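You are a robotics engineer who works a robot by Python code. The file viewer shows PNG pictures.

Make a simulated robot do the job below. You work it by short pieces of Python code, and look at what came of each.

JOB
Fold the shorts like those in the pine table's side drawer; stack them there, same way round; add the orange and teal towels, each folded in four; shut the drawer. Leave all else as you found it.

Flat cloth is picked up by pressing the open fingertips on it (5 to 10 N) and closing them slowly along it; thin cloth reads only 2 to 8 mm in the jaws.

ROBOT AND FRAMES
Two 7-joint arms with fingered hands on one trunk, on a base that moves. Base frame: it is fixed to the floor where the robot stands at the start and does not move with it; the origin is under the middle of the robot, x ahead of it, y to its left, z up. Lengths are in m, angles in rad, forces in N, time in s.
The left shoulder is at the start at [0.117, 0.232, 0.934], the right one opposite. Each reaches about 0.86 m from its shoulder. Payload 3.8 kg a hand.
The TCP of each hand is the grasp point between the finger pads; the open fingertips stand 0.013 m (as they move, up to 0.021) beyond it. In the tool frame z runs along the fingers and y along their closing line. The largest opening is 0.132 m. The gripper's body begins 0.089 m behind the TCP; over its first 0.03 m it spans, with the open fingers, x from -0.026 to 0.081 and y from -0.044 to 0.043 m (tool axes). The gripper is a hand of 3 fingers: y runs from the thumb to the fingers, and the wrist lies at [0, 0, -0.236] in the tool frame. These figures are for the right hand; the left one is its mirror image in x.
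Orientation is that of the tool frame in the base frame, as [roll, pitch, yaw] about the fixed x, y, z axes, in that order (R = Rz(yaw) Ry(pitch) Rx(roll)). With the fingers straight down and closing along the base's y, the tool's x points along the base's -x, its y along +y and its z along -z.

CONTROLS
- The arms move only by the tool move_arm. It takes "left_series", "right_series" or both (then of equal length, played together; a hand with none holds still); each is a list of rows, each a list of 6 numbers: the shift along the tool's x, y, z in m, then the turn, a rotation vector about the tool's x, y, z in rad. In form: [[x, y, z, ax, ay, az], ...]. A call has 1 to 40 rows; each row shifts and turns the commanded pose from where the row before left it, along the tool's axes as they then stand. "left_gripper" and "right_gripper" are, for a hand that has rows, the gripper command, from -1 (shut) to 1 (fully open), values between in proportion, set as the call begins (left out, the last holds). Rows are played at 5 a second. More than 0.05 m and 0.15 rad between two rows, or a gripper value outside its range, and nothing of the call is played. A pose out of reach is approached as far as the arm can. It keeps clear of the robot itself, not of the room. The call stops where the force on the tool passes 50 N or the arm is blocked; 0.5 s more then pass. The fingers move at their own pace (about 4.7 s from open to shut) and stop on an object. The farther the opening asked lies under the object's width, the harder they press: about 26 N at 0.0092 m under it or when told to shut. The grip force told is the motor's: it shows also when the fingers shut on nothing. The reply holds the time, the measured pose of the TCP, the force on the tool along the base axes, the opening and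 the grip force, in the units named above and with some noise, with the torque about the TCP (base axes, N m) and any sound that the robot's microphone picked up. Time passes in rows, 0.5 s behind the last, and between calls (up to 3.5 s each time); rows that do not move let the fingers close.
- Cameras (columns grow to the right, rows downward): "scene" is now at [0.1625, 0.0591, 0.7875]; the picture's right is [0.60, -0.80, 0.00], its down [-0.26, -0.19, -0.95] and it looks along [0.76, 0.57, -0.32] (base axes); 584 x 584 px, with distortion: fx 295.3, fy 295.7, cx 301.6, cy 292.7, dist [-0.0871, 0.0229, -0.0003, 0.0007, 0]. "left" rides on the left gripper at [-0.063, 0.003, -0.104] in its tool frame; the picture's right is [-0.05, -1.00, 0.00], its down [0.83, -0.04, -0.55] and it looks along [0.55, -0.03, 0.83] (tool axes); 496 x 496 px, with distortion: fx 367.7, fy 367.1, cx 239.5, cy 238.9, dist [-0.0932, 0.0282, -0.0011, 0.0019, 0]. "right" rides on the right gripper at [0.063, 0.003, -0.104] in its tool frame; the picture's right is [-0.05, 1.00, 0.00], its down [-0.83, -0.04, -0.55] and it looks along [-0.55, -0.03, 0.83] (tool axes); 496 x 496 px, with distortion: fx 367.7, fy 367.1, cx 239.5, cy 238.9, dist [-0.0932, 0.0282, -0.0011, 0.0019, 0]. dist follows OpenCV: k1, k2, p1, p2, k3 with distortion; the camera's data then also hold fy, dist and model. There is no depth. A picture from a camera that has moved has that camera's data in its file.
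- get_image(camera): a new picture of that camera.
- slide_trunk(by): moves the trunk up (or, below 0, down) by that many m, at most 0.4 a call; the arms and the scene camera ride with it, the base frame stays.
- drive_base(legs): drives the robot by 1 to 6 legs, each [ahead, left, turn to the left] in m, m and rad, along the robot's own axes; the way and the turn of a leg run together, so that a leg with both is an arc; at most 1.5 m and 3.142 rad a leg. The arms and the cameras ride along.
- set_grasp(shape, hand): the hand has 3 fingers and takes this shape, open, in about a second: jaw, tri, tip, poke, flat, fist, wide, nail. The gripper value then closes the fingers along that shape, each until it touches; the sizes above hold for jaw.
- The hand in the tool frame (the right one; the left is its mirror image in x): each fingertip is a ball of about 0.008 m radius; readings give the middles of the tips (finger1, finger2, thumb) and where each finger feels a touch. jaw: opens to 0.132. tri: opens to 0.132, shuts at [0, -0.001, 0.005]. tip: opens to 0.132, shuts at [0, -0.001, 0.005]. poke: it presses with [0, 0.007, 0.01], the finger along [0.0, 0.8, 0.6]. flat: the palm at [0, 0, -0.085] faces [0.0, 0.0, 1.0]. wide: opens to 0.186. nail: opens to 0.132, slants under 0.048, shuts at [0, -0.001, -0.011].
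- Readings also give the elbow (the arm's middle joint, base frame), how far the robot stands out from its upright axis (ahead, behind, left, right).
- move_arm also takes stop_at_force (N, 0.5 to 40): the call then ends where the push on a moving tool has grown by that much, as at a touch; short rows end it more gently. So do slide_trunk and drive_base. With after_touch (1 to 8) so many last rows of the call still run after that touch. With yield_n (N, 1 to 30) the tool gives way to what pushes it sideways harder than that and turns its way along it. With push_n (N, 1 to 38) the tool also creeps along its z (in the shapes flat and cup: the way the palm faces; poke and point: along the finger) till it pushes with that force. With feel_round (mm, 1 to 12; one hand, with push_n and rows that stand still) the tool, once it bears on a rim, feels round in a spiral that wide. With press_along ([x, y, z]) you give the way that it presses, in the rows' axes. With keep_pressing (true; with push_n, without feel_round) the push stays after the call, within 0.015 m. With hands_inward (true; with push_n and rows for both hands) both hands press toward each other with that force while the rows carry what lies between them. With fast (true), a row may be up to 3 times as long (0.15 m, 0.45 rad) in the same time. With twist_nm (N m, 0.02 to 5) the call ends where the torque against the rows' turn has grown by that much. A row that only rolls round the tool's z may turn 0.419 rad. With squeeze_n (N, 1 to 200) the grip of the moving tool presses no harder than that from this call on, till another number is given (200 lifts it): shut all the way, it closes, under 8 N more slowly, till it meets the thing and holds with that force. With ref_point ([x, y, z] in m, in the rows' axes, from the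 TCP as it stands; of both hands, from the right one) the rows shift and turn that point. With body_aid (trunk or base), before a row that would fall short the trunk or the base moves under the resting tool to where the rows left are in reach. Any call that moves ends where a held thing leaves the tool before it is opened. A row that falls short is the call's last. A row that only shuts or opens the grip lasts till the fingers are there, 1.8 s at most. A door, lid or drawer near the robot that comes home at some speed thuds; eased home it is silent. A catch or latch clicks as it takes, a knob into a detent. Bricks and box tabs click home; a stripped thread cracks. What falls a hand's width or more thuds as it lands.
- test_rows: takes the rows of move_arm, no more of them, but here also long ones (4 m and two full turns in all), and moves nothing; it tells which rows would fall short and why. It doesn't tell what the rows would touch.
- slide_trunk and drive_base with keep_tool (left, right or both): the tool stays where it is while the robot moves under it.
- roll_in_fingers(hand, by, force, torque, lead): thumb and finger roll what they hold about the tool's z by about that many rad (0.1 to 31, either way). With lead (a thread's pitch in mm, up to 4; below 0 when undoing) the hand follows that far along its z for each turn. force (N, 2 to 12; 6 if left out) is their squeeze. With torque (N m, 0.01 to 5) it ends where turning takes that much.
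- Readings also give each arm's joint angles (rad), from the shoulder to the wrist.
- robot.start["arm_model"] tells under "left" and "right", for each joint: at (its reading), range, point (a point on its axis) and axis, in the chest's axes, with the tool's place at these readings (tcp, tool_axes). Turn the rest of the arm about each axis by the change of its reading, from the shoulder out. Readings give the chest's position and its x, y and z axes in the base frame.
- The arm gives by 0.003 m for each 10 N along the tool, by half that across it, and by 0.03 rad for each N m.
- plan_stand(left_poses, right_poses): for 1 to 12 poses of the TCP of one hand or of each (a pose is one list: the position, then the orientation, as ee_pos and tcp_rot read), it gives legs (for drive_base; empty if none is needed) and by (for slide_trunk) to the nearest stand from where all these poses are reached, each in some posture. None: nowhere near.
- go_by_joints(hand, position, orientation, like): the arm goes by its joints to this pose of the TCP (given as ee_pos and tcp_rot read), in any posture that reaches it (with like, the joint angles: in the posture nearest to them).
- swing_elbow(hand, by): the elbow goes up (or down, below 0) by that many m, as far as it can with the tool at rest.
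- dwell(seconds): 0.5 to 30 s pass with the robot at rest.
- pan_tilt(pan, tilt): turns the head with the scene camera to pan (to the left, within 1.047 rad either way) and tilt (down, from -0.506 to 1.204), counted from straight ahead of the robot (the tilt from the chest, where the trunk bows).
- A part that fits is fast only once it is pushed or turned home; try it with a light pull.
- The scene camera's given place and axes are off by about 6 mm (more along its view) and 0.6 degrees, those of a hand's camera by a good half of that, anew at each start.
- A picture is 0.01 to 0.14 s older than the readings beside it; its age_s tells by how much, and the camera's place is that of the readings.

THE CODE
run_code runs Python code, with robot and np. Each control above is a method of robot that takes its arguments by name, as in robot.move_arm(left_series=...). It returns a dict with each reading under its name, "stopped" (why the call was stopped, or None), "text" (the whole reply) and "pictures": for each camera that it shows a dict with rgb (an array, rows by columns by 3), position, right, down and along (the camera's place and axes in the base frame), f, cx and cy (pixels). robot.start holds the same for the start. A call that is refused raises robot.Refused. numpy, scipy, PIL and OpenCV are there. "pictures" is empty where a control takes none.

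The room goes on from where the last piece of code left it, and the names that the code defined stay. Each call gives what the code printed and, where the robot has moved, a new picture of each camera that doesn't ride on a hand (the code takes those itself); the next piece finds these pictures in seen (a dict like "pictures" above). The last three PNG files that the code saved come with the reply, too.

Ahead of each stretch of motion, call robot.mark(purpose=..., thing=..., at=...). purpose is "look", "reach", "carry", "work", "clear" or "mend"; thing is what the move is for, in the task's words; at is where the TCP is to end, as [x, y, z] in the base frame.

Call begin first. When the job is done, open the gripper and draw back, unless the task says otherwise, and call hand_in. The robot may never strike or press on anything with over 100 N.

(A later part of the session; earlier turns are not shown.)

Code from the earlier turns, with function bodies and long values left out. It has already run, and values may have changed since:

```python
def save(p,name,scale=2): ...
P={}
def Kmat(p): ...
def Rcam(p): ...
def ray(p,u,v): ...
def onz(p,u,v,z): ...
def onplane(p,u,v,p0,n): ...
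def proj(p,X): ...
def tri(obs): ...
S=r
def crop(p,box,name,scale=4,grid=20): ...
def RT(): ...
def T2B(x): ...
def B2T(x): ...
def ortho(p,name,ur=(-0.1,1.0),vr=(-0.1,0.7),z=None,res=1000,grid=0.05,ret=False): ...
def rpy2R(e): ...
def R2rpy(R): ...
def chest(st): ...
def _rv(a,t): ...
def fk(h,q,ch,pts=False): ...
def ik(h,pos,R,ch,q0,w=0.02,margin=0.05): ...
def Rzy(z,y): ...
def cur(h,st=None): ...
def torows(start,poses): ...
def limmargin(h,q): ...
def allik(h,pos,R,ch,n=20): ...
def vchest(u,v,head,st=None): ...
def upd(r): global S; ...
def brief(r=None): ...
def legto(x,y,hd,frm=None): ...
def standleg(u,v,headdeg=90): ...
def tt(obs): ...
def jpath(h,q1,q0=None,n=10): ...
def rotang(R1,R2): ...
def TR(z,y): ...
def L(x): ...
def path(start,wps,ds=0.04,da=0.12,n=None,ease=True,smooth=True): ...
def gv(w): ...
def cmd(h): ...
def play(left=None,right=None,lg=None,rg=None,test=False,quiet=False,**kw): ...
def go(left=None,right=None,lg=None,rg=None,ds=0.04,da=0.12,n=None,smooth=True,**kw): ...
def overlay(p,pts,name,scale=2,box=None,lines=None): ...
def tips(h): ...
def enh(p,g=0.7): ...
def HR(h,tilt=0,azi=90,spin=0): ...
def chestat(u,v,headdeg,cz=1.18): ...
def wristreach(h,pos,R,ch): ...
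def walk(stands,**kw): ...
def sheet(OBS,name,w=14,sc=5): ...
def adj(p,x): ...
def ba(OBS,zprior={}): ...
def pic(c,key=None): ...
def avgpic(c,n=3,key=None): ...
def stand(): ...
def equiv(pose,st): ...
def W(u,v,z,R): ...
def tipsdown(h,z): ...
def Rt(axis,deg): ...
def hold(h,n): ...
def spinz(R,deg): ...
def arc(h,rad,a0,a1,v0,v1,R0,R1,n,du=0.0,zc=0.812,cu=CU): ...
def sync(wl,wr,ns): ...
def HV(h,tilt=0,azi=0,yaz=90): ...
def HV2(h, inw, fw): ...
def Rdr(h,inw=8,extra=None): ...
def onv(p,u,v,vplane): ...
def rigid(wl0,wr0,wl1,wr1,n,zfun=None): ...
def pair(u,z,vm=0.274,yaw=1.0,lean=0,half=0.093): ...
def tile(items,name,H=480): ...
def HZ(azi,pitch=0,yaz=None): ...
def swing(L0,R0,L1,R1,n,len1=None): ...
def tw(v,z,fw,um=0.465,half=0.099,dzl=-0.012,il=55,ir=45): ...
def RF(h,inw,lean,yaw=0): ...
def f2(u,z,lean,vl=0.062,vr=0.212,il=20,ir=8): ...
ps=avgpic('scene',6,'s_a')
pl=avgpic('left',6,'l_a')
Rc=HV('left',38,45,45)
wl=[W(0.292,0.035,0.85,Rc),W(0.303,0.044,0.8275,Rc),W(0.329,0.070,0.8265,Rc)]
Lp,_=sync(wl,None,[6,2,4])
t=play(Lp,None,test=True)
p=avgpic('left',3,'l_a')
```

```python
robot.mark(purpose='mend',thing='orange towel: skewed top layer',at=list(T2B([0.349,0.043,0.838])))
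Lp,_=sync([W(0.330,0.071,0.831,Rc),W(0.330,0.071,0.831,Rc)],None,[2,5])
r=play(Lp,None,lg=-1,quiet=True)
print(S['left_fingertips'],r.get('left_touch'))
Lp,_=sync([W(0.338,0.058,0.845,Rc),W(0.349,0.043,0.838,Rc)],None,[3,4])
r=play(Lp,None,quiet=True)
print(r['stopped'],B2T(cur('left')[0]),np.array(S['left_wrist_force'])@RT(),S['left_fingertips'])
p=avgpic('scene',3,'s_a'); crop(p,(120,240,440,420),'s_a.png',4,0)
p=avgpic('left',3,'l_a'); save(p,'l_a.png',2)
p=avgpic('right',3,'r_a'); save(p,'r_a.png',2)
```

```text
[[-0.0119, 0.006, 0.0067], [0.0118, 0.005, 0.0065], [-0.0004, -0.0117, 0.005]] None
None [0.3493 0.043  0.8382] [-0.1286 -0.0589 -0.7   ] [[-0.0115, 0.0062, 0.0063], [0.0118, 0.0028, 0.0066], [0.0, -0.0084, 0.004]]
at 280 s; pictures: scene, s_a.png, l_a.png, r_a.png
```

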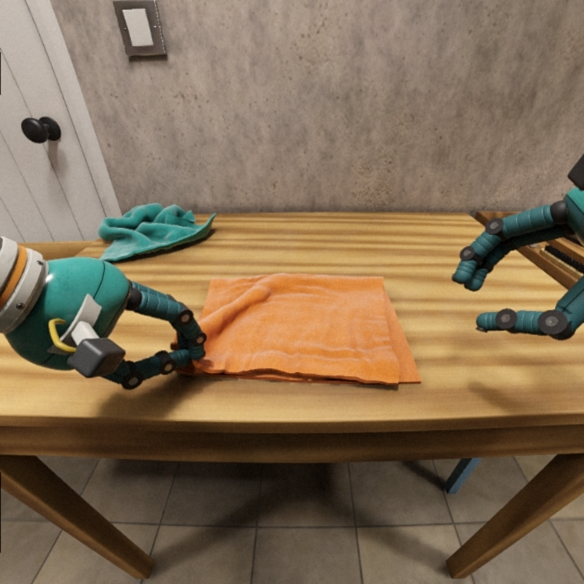

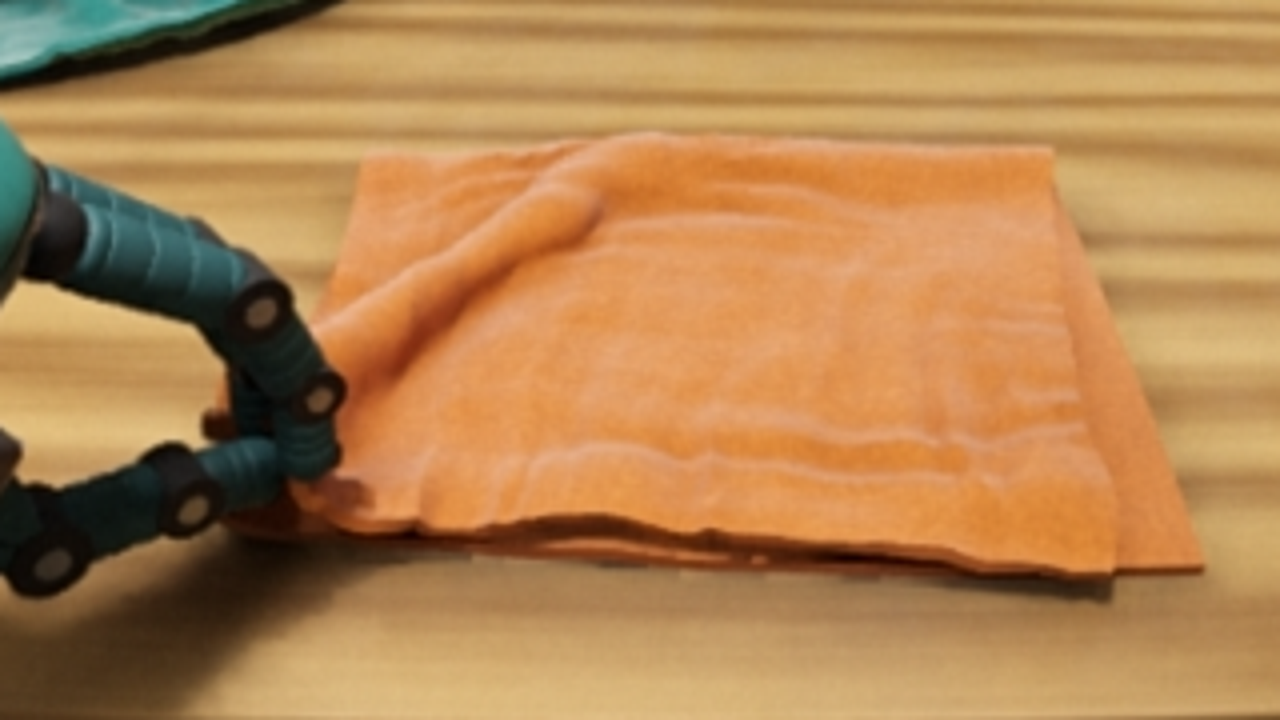

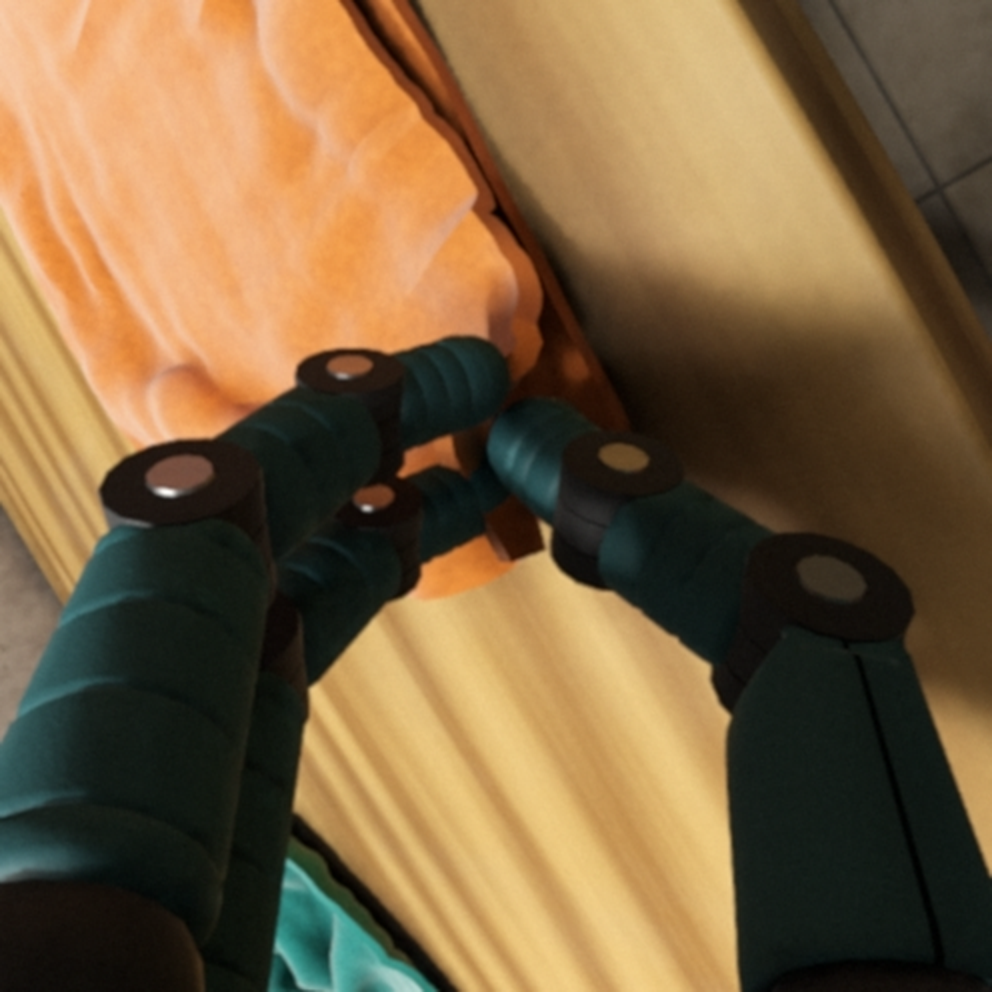

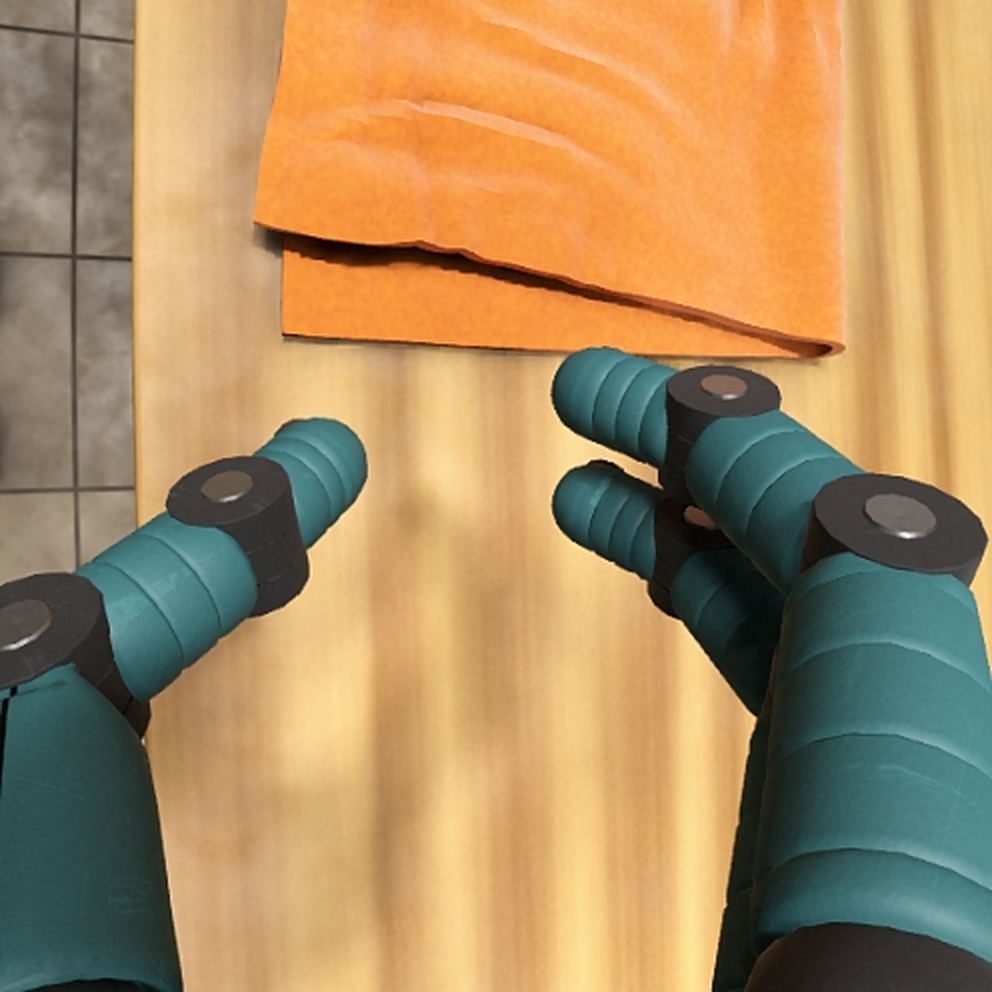

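```python
r=robot.get_image(camera='left'); print([k for k in r.keys()]); print(r.get('left_fingertips'), r.get('left_touch'))
pl=avgpic('left',6,'l_a'); ps=avgpic('scene',6,'s_a')
q=dict(pl); q['rgb']=(255*(pl['rgb']/255.)**0.55).astype(np.uint8); crop(q,(170,130,330,320),'c2.png',5,0)
q=dict(ps); q['rgb']=(255*(ps['rgb']/255.)**0.6).astype(np.uint8); crop(q,(150,310,260,390),'c1.png',9,10)
print(tt([(ps,171,345),(pl,258,276)]))
```

```text
['stopped', 'text', 'taken', 'pictures']
None None
(array([0.333 , 0.051 , 0.8378]), [0.0014, 0.0014])
at 280 s; pictures: c2.png, c1.png
```

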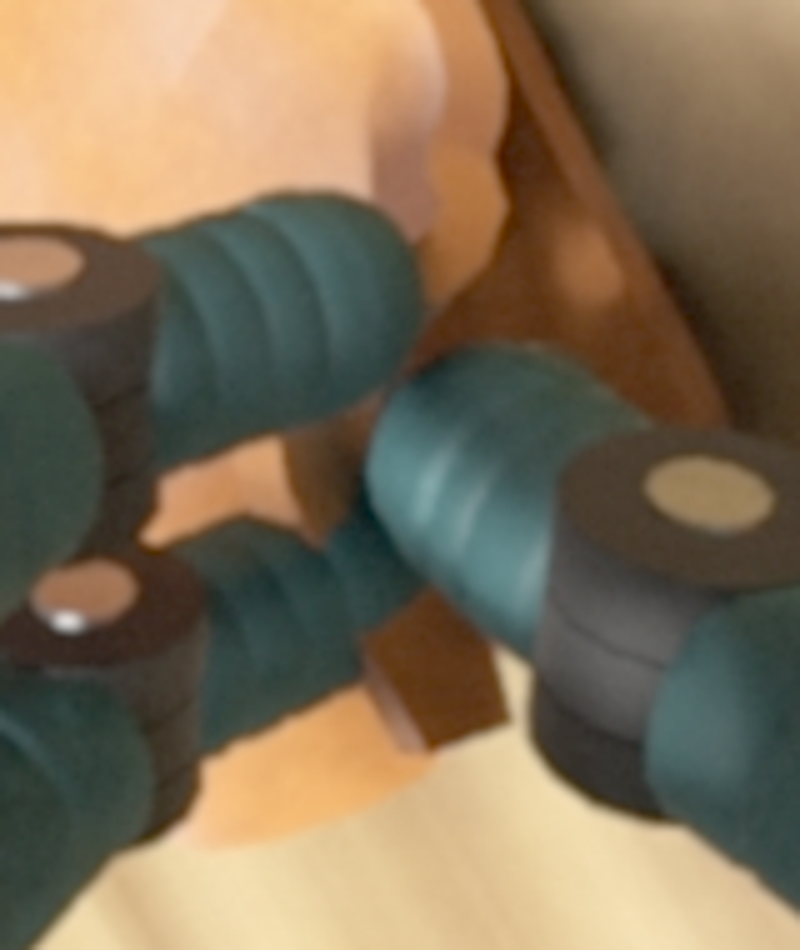

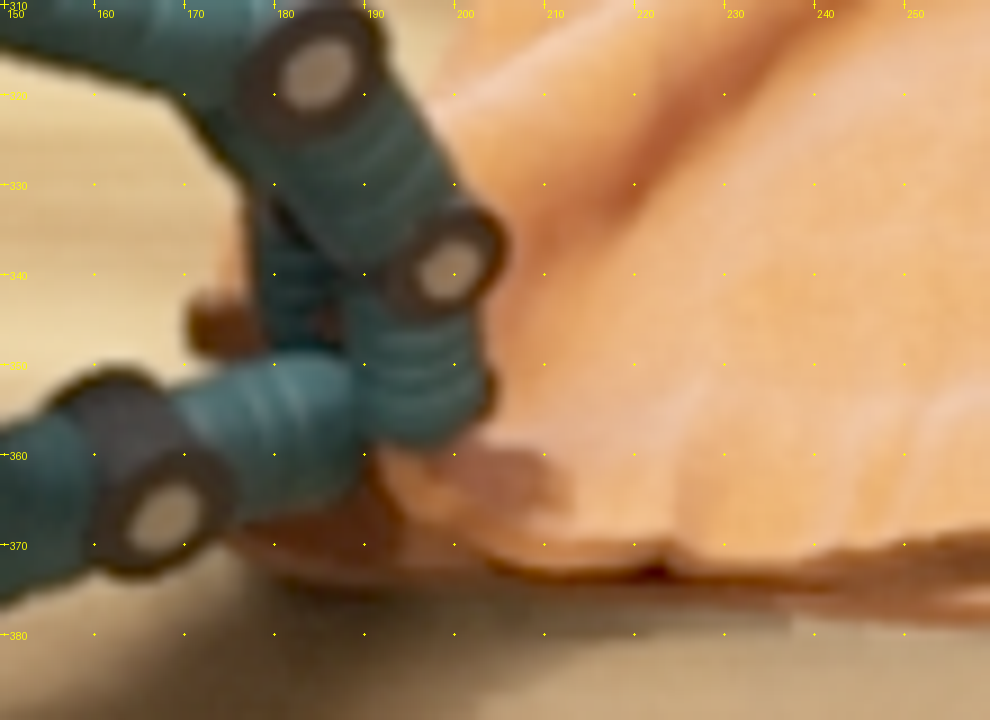

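```python
def down(h,R=None):
    R=cmd(h)[1] if R is None else R
    return [float(x) for x in R.T@np.array([0,0,-1.])]
Rc2=HV('left',28,30,55); Rs=HV2('right',32,8)
wl=[W(0.350,0.05,0.836,Rc),W(0.350,0.058,0.826,Rc2)]
wr=[W(0.45,0.075,0.87,Rs),W(0.402,0.082,0.833,Rs)]
robot.mark(purpose='mend',thing='orange towel: stroke the top layer straight',at=list(T2B([0.59,0.072,0.83])))
Lp=path(cmd('left'),wl,n=10);Rp=path(cmd('right'),wr,n=10)
t=play(Lp,Rp,test=True)
if 'every row' in t['text']:
    r=play(Lp,Rp,quiet=True)
    for h in('left','right'): print(h,B2T(cur(h)[0]),np.array(S[h+'_wrist_force'])@RT(),r.get(h+'_touch'))
    r=play(hold('left',4),None,push_n=6,press_along=down('left'),keep_pressing=True,quiet=True)
    print('pin',r['stopped'],B2T(cur('left')[0]),np.array(S['left_wrist_force'])@RT(),r.get('left_touch'),B2T(tips('left')))
p=avgpic('scene',3,'s_a'); crop(p,(120,240,440,420),'s_a.png',4,0)
p=avgpic('left',3,'l_a'); save(enh(p),'l_a.png',2)
p=avgpic('right',3,'r_a'); save(p,'r_a.png',2)
```

```text
TEST: every row is in reach
left [0.3498 0.0584 0.8258] [-0.1743 -0.4686 -0.3   ] None
right [0.4017 0.082  0.8338] [ 0.0589 -0.1286  0.5   ] None
pin None [0.3503 0.0583 0.8182] [-0.3137 -0.8436  4.1   ] None [[0.3648 0.0568 0.8171]
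 [0.3451 0.069  0.8113]
 [0.3479 0.0528 0.8111]]
at 283 s; pictures: scene, s_a.png, l_a.png, r_a.png
```

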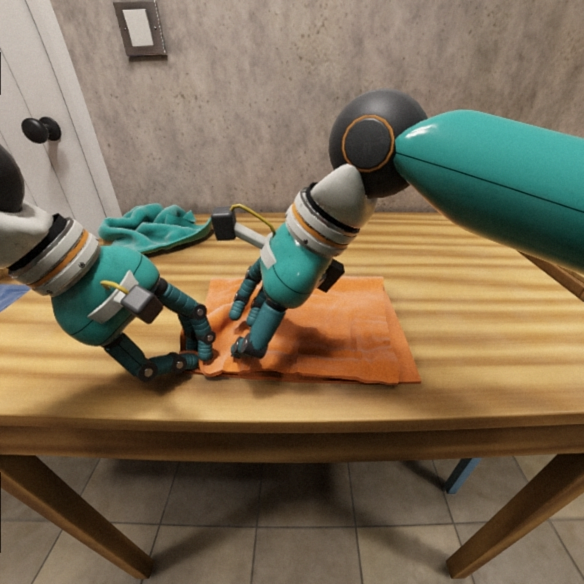

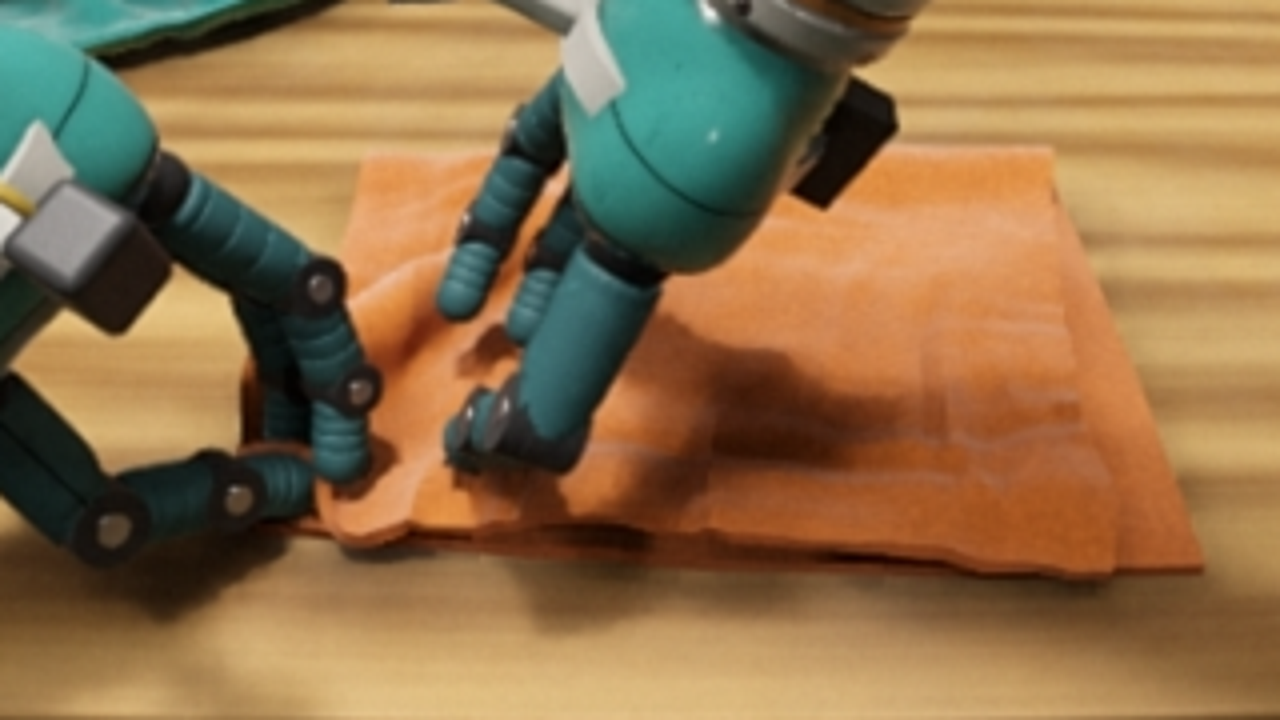

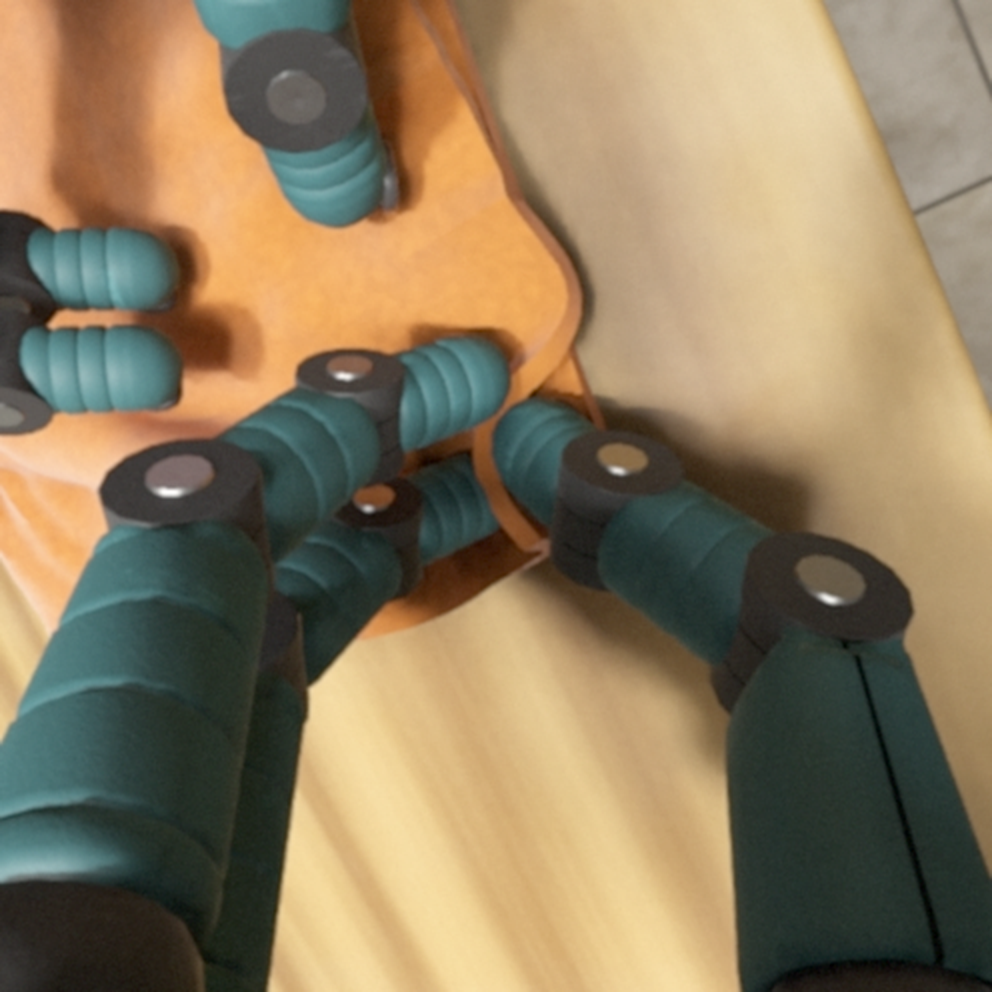

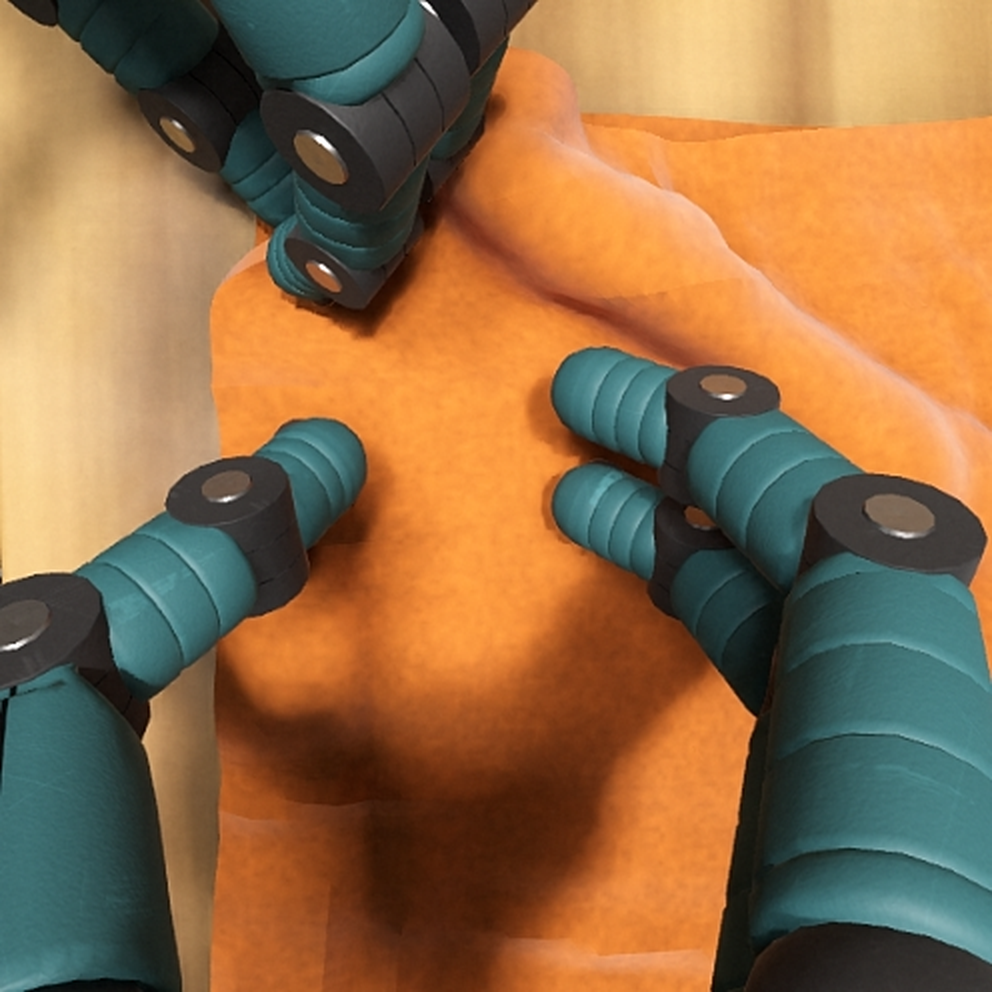

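```python
Rp=[W(0.402,0.082,0.828,Rs),W(0.405,0.082,0.826,Rs)]+[W(u,0.082-(u-0.405)*0.07,0.826,Rs) for u in np.linspace(0.42,0.572,10)]
r=play(None,Rp,push_n=2,press_along=down('right'),quiet=True)
print(r['stopped'],B2T(cur('right')[0]),np.array(S['right_wrist_force'])@RT(),r.get('right_touch'),B2T(tips('right')))
print(B2T(cur('left')[0]),np.array(S['left_wrist_force'])@RT())
p=avgpic('scene',3,'s_a'); crop(p,(120,240,440,420),'s_a.png',4,0)
p=avgpic('left',3,'l_a'); save(enh(p),'l_a.png',2)
p=avgpic('right',3,'r_a'); save(p,'r_a.png',2)
```

```text
None [0.572  0.0695 0.8236] [-1.2533  0.3594  2.3   ] None [[0.5593 0.0928 0.8294]
 [0.5798 0.0951 0.816 ]
 [0.5702 0.0452 0.8174]]
[0.3504 0.0582 0.8179] [-0.4423 -0.9024  5.2   ]
at 286 s; pictures: scene, s_a.png, l_a.png, r_a.png
```

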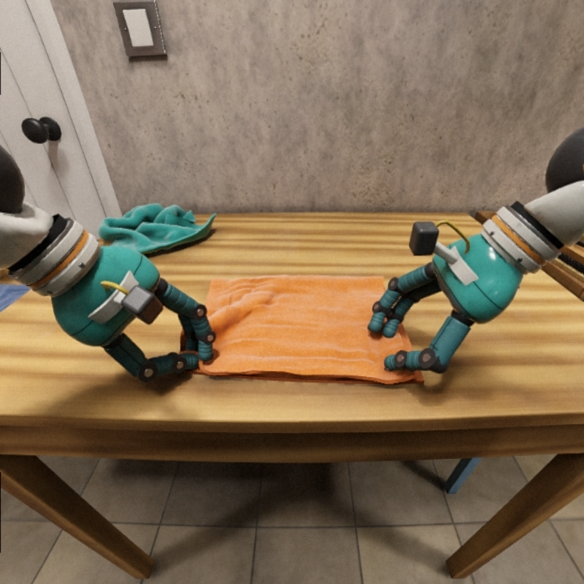

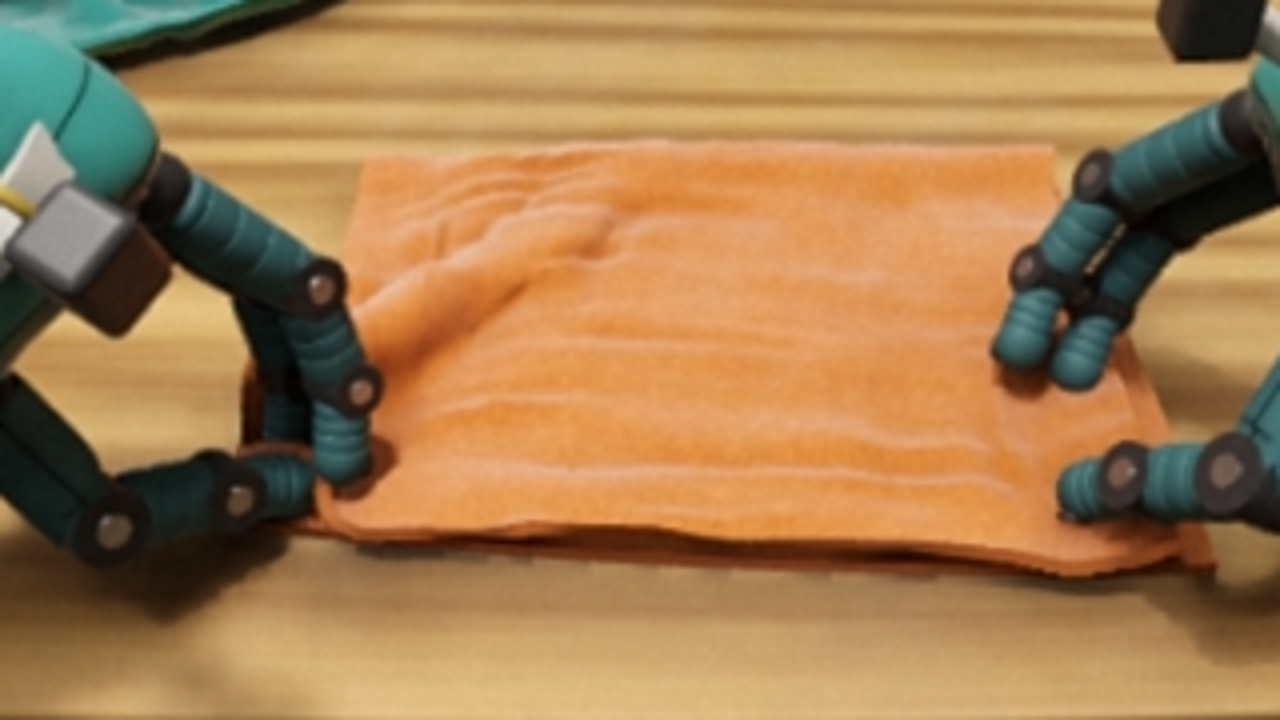

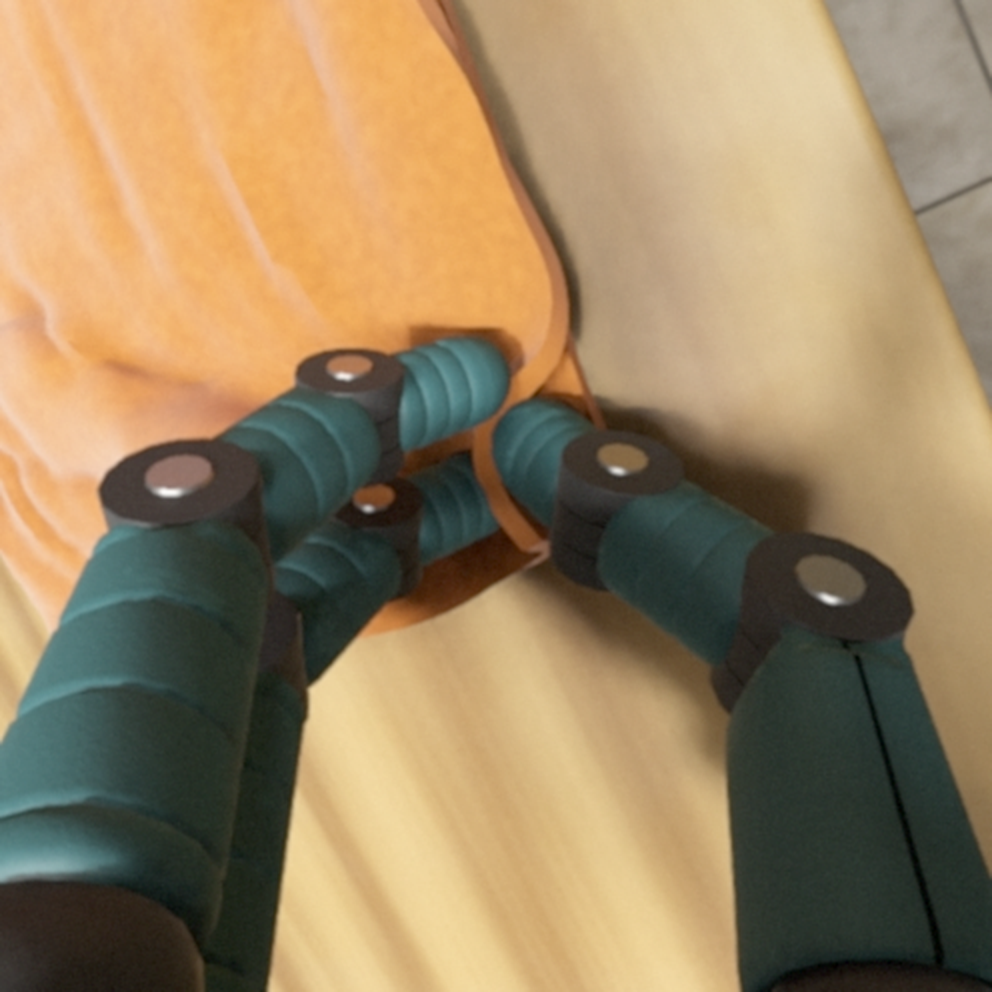

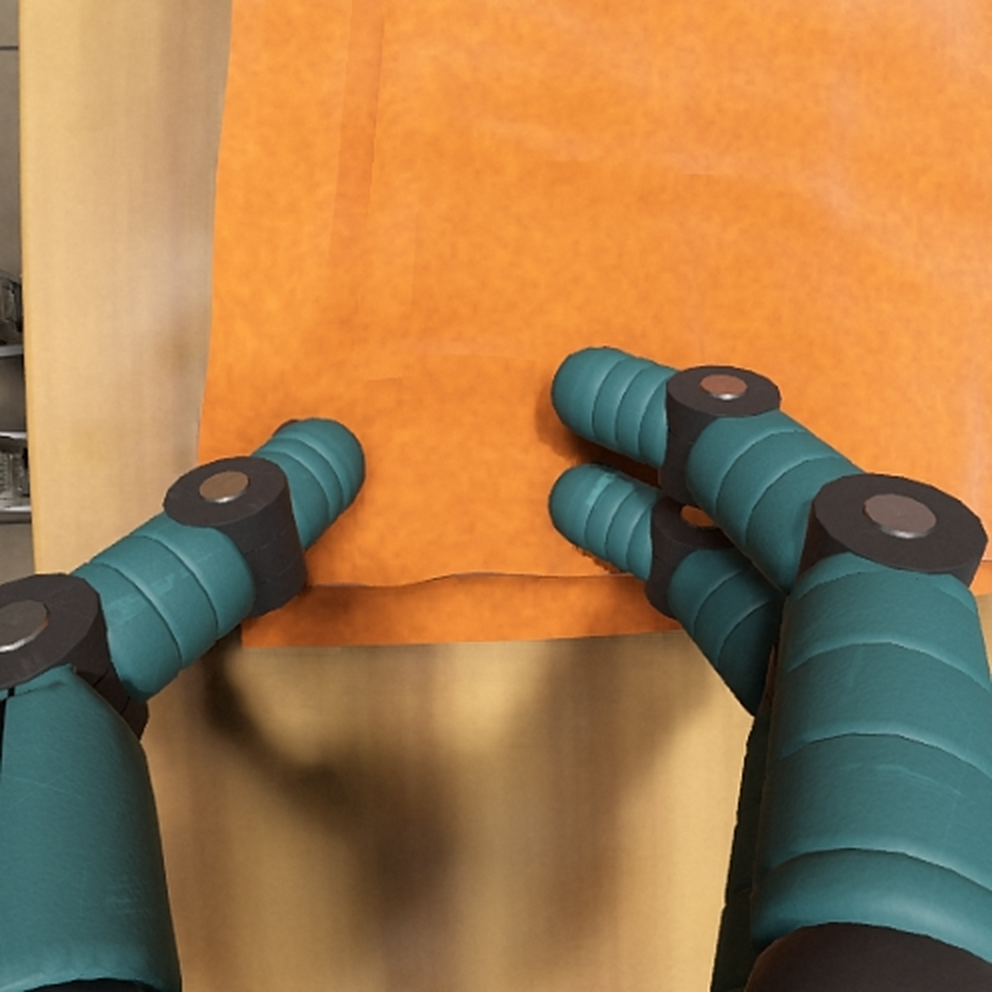

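```python
robot.mark(purpose='clear',thing='orange towel',at=list(T2B([0.30,0.045,0.835])))
Lp,_=sync([W(0.349,0.057,0.827,Rc2),W(0.346,0.056,0.831,Rc2),W(0.30,0.042,0.833,Rc2)],None,[2,3,5])
r=play(Lp,None,lg=gv(0.03),quiet=True)
p=avgpic('scene',3,'s_a'); crop(p,(120,240,440,420),'s_a.png',4,0)
ST2=(0.56,-0.29,119)
hl,hr=f2(0.35,0.91,-3,vl=0.055,vr=0.22,il=14,ir=10)
el,er=equiv(hl,ST2),equiv(hr,ST2)
wl=[W(0.31,0.03,0.88,Rc2),el];wr=[W(0.575,0.07,0.86,Rs),er]
n=max(len(path(cmd('left'),wl,0.04,0.13)),len(path(cmd('right'),wr,0.04,0.13)))
Lp=path(cmd('left'),wl,0.04,0.13,n=n);Rp=path(cmd('right'),wr,0.04,0.13,n=n);print(n)
t=play(Lp,Rp,test=True)
```

```text
16
TEST: every row is in reach
at 289 s; pictures: scene, s_a.png
```

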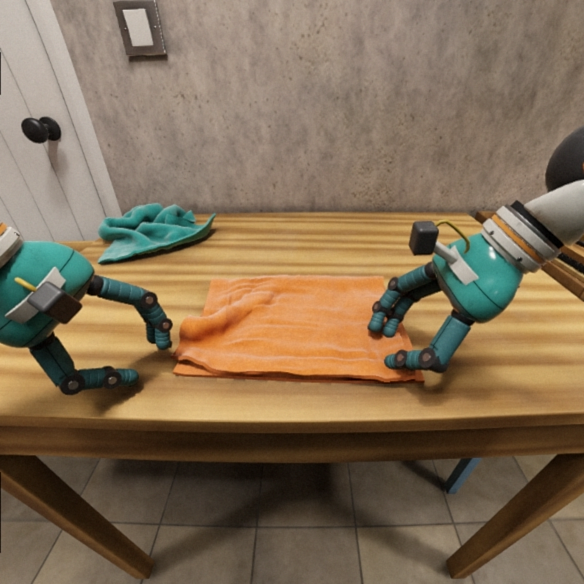

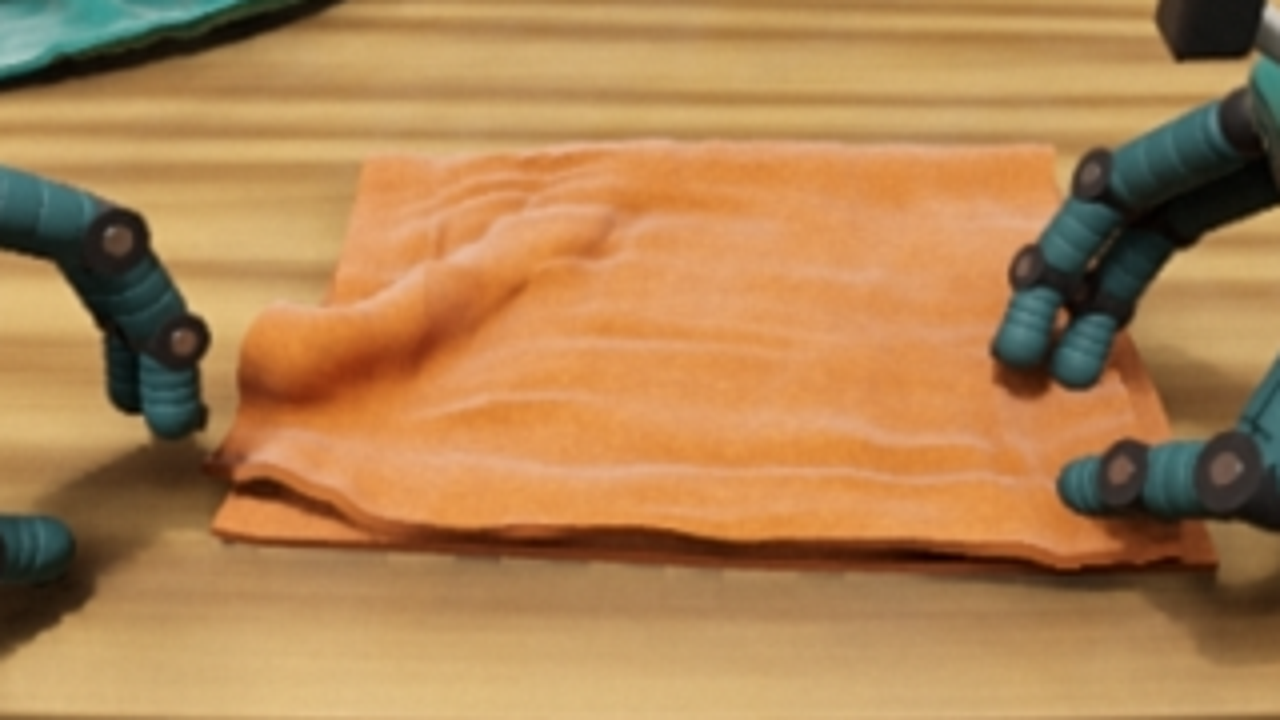

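```python
p=avgpic('left',4,'l_a'); save(enh(p,0.85),'l_a.png',2)
ortho(P['l_a'],'o3.png',(0.27,0.50),(-0.01,0.29),z=0.806,res=2600,grid=0.025)
ortho(P['s_a'],'o1.png',(0.27,0.66),(-0.01,0.29),z=0.804,res=2200,grid=0.025)
```

```text
at 289 s; pictures: l_a.png, o3.png, o1.png
```

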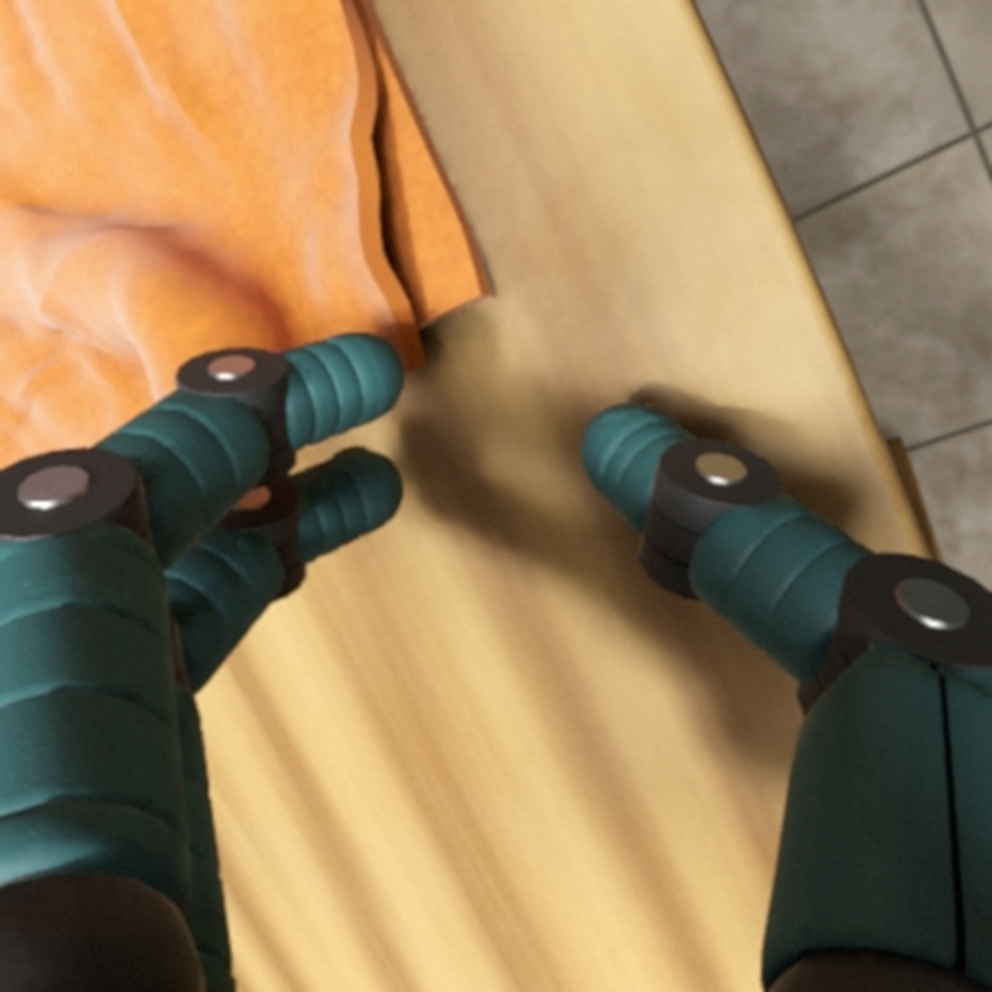

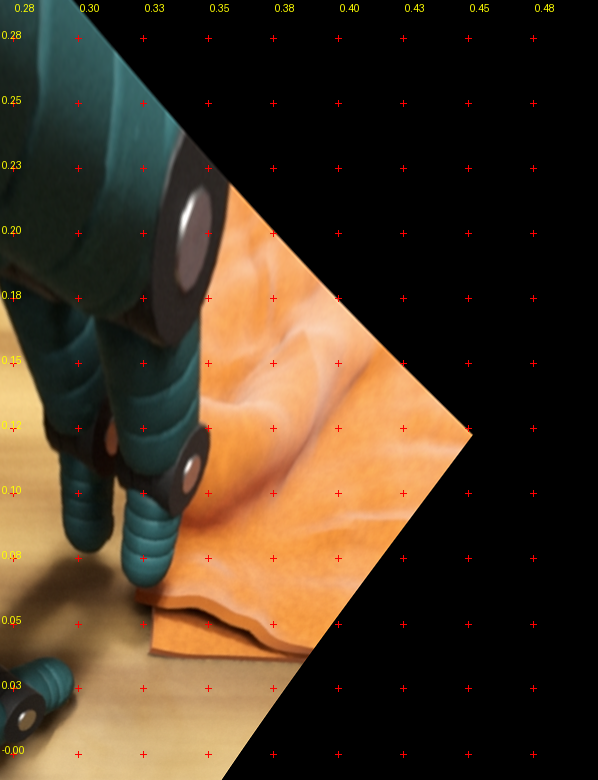

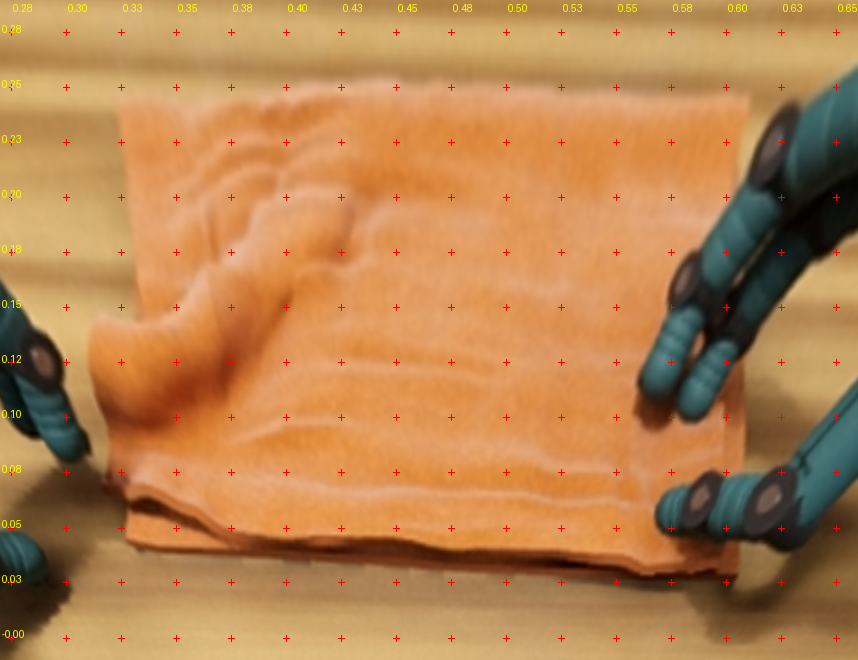

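```python
Rv=HV('left',6,0,90)
robot.mark(purpose='mend',thing='orange towel: brush out the bump',at=list(T2B([0.345,0.02,0.824])))
Lp=path(cmd('left'),[W(0.305,0.09,0.868,HV('left',18,20,70)),W(0.343,0.175,0.855,Rv),W(0.346,0.172,0.825,Rv)],0.035,0.13)
Lp+=[W(0.346,v,0.8245,Rv) for v in np.linspace(0.16,0.015,9)]
t=play(Lp,None,test=True)
if 'every row' in t['text']:
    r=play(Lp,None,quiet=True)
    print(r['stopped'],np.array(S['left_wrist_force'])@RT())
    robot.mark(purpose='reach',thing='orange towel: left side for the second fold',at=list(hl[0]))
    wl=[W(0.36,0.005,0.865,Rv),el];wr=[W(0.575,0.07,0.86,Rs),er]
    n=max(len(path(cmd('left'),wl,0.04,0.13)),len(path(cmd('right'),wr,0.04,0.13)))
    Lp=path(cmd('left'),wl,0.04,0.13,n=n);Rp=path(cmd('right'),wr,0.04,0.13,n=n)
    t=play(Lp,Rp,test=True)
    if 'every row' in t['text']:
        r=play(Lp,Rp,lg=gv(0.055),rg=gv(0.055),quiet=True)
p=avgpic('scene',3,'s_a'); crop(p,(120,240,440,420),'s_a.png',4,0)
ortho(P['s_a'],'o1.png',(0.27,0.66),(-0.01,0.29),z=0.804,res=2200,grid=0.025)
```

```text
TEST: every row is in reach
None [-0.1286 -0.0589 -0.1   ]
TEST: every row is in reach
at 295 s; pictures: scene, s_a.png, o1.png
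```

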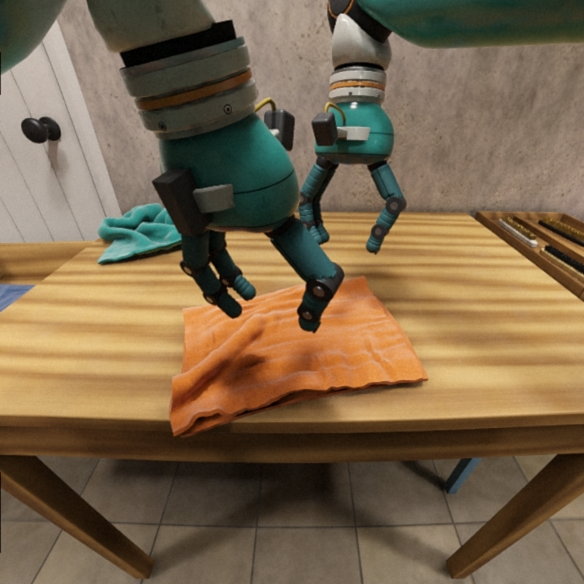

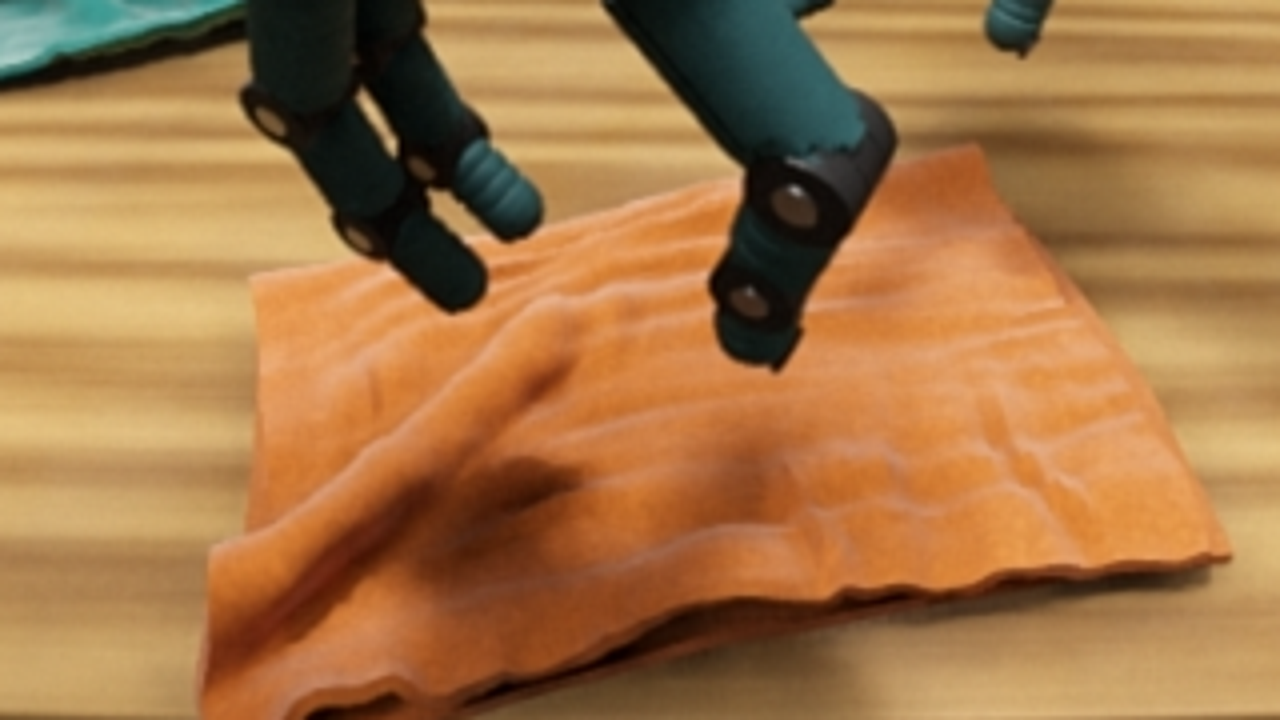

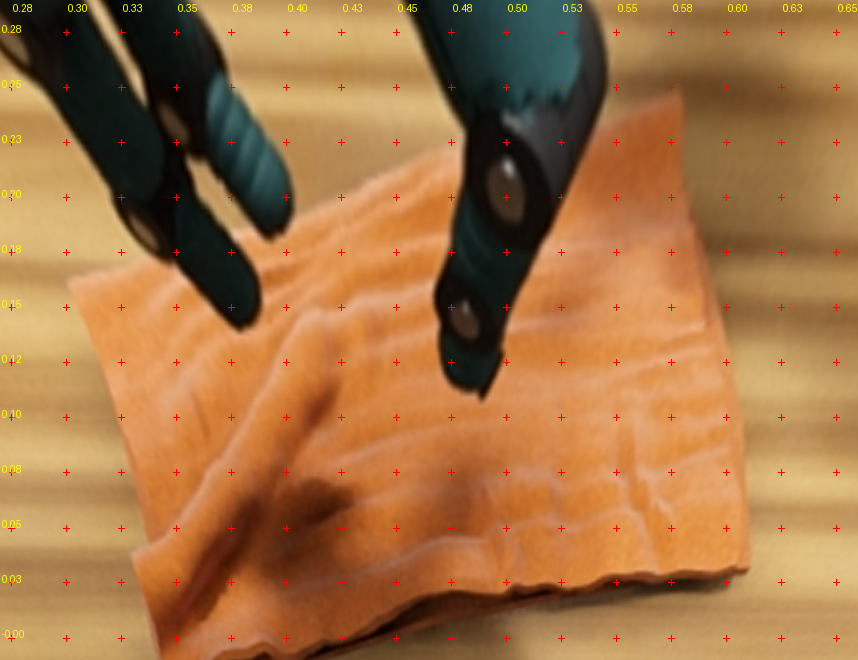

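```python
pl=avgpic('left',4,'l_a'); save(enh(pl,0.85),'l_a.png',2)
pr=avgpic('right',4,'r_a'); save(pr,'r_a.png',2)
ps=avgpic('scene',5,'s_a'); crop(ps,(150,270,440,450),'s_a.png',4,20)
```

```text
at 295 s; pictures: l_a.png, r_a.png, s_a.png
```

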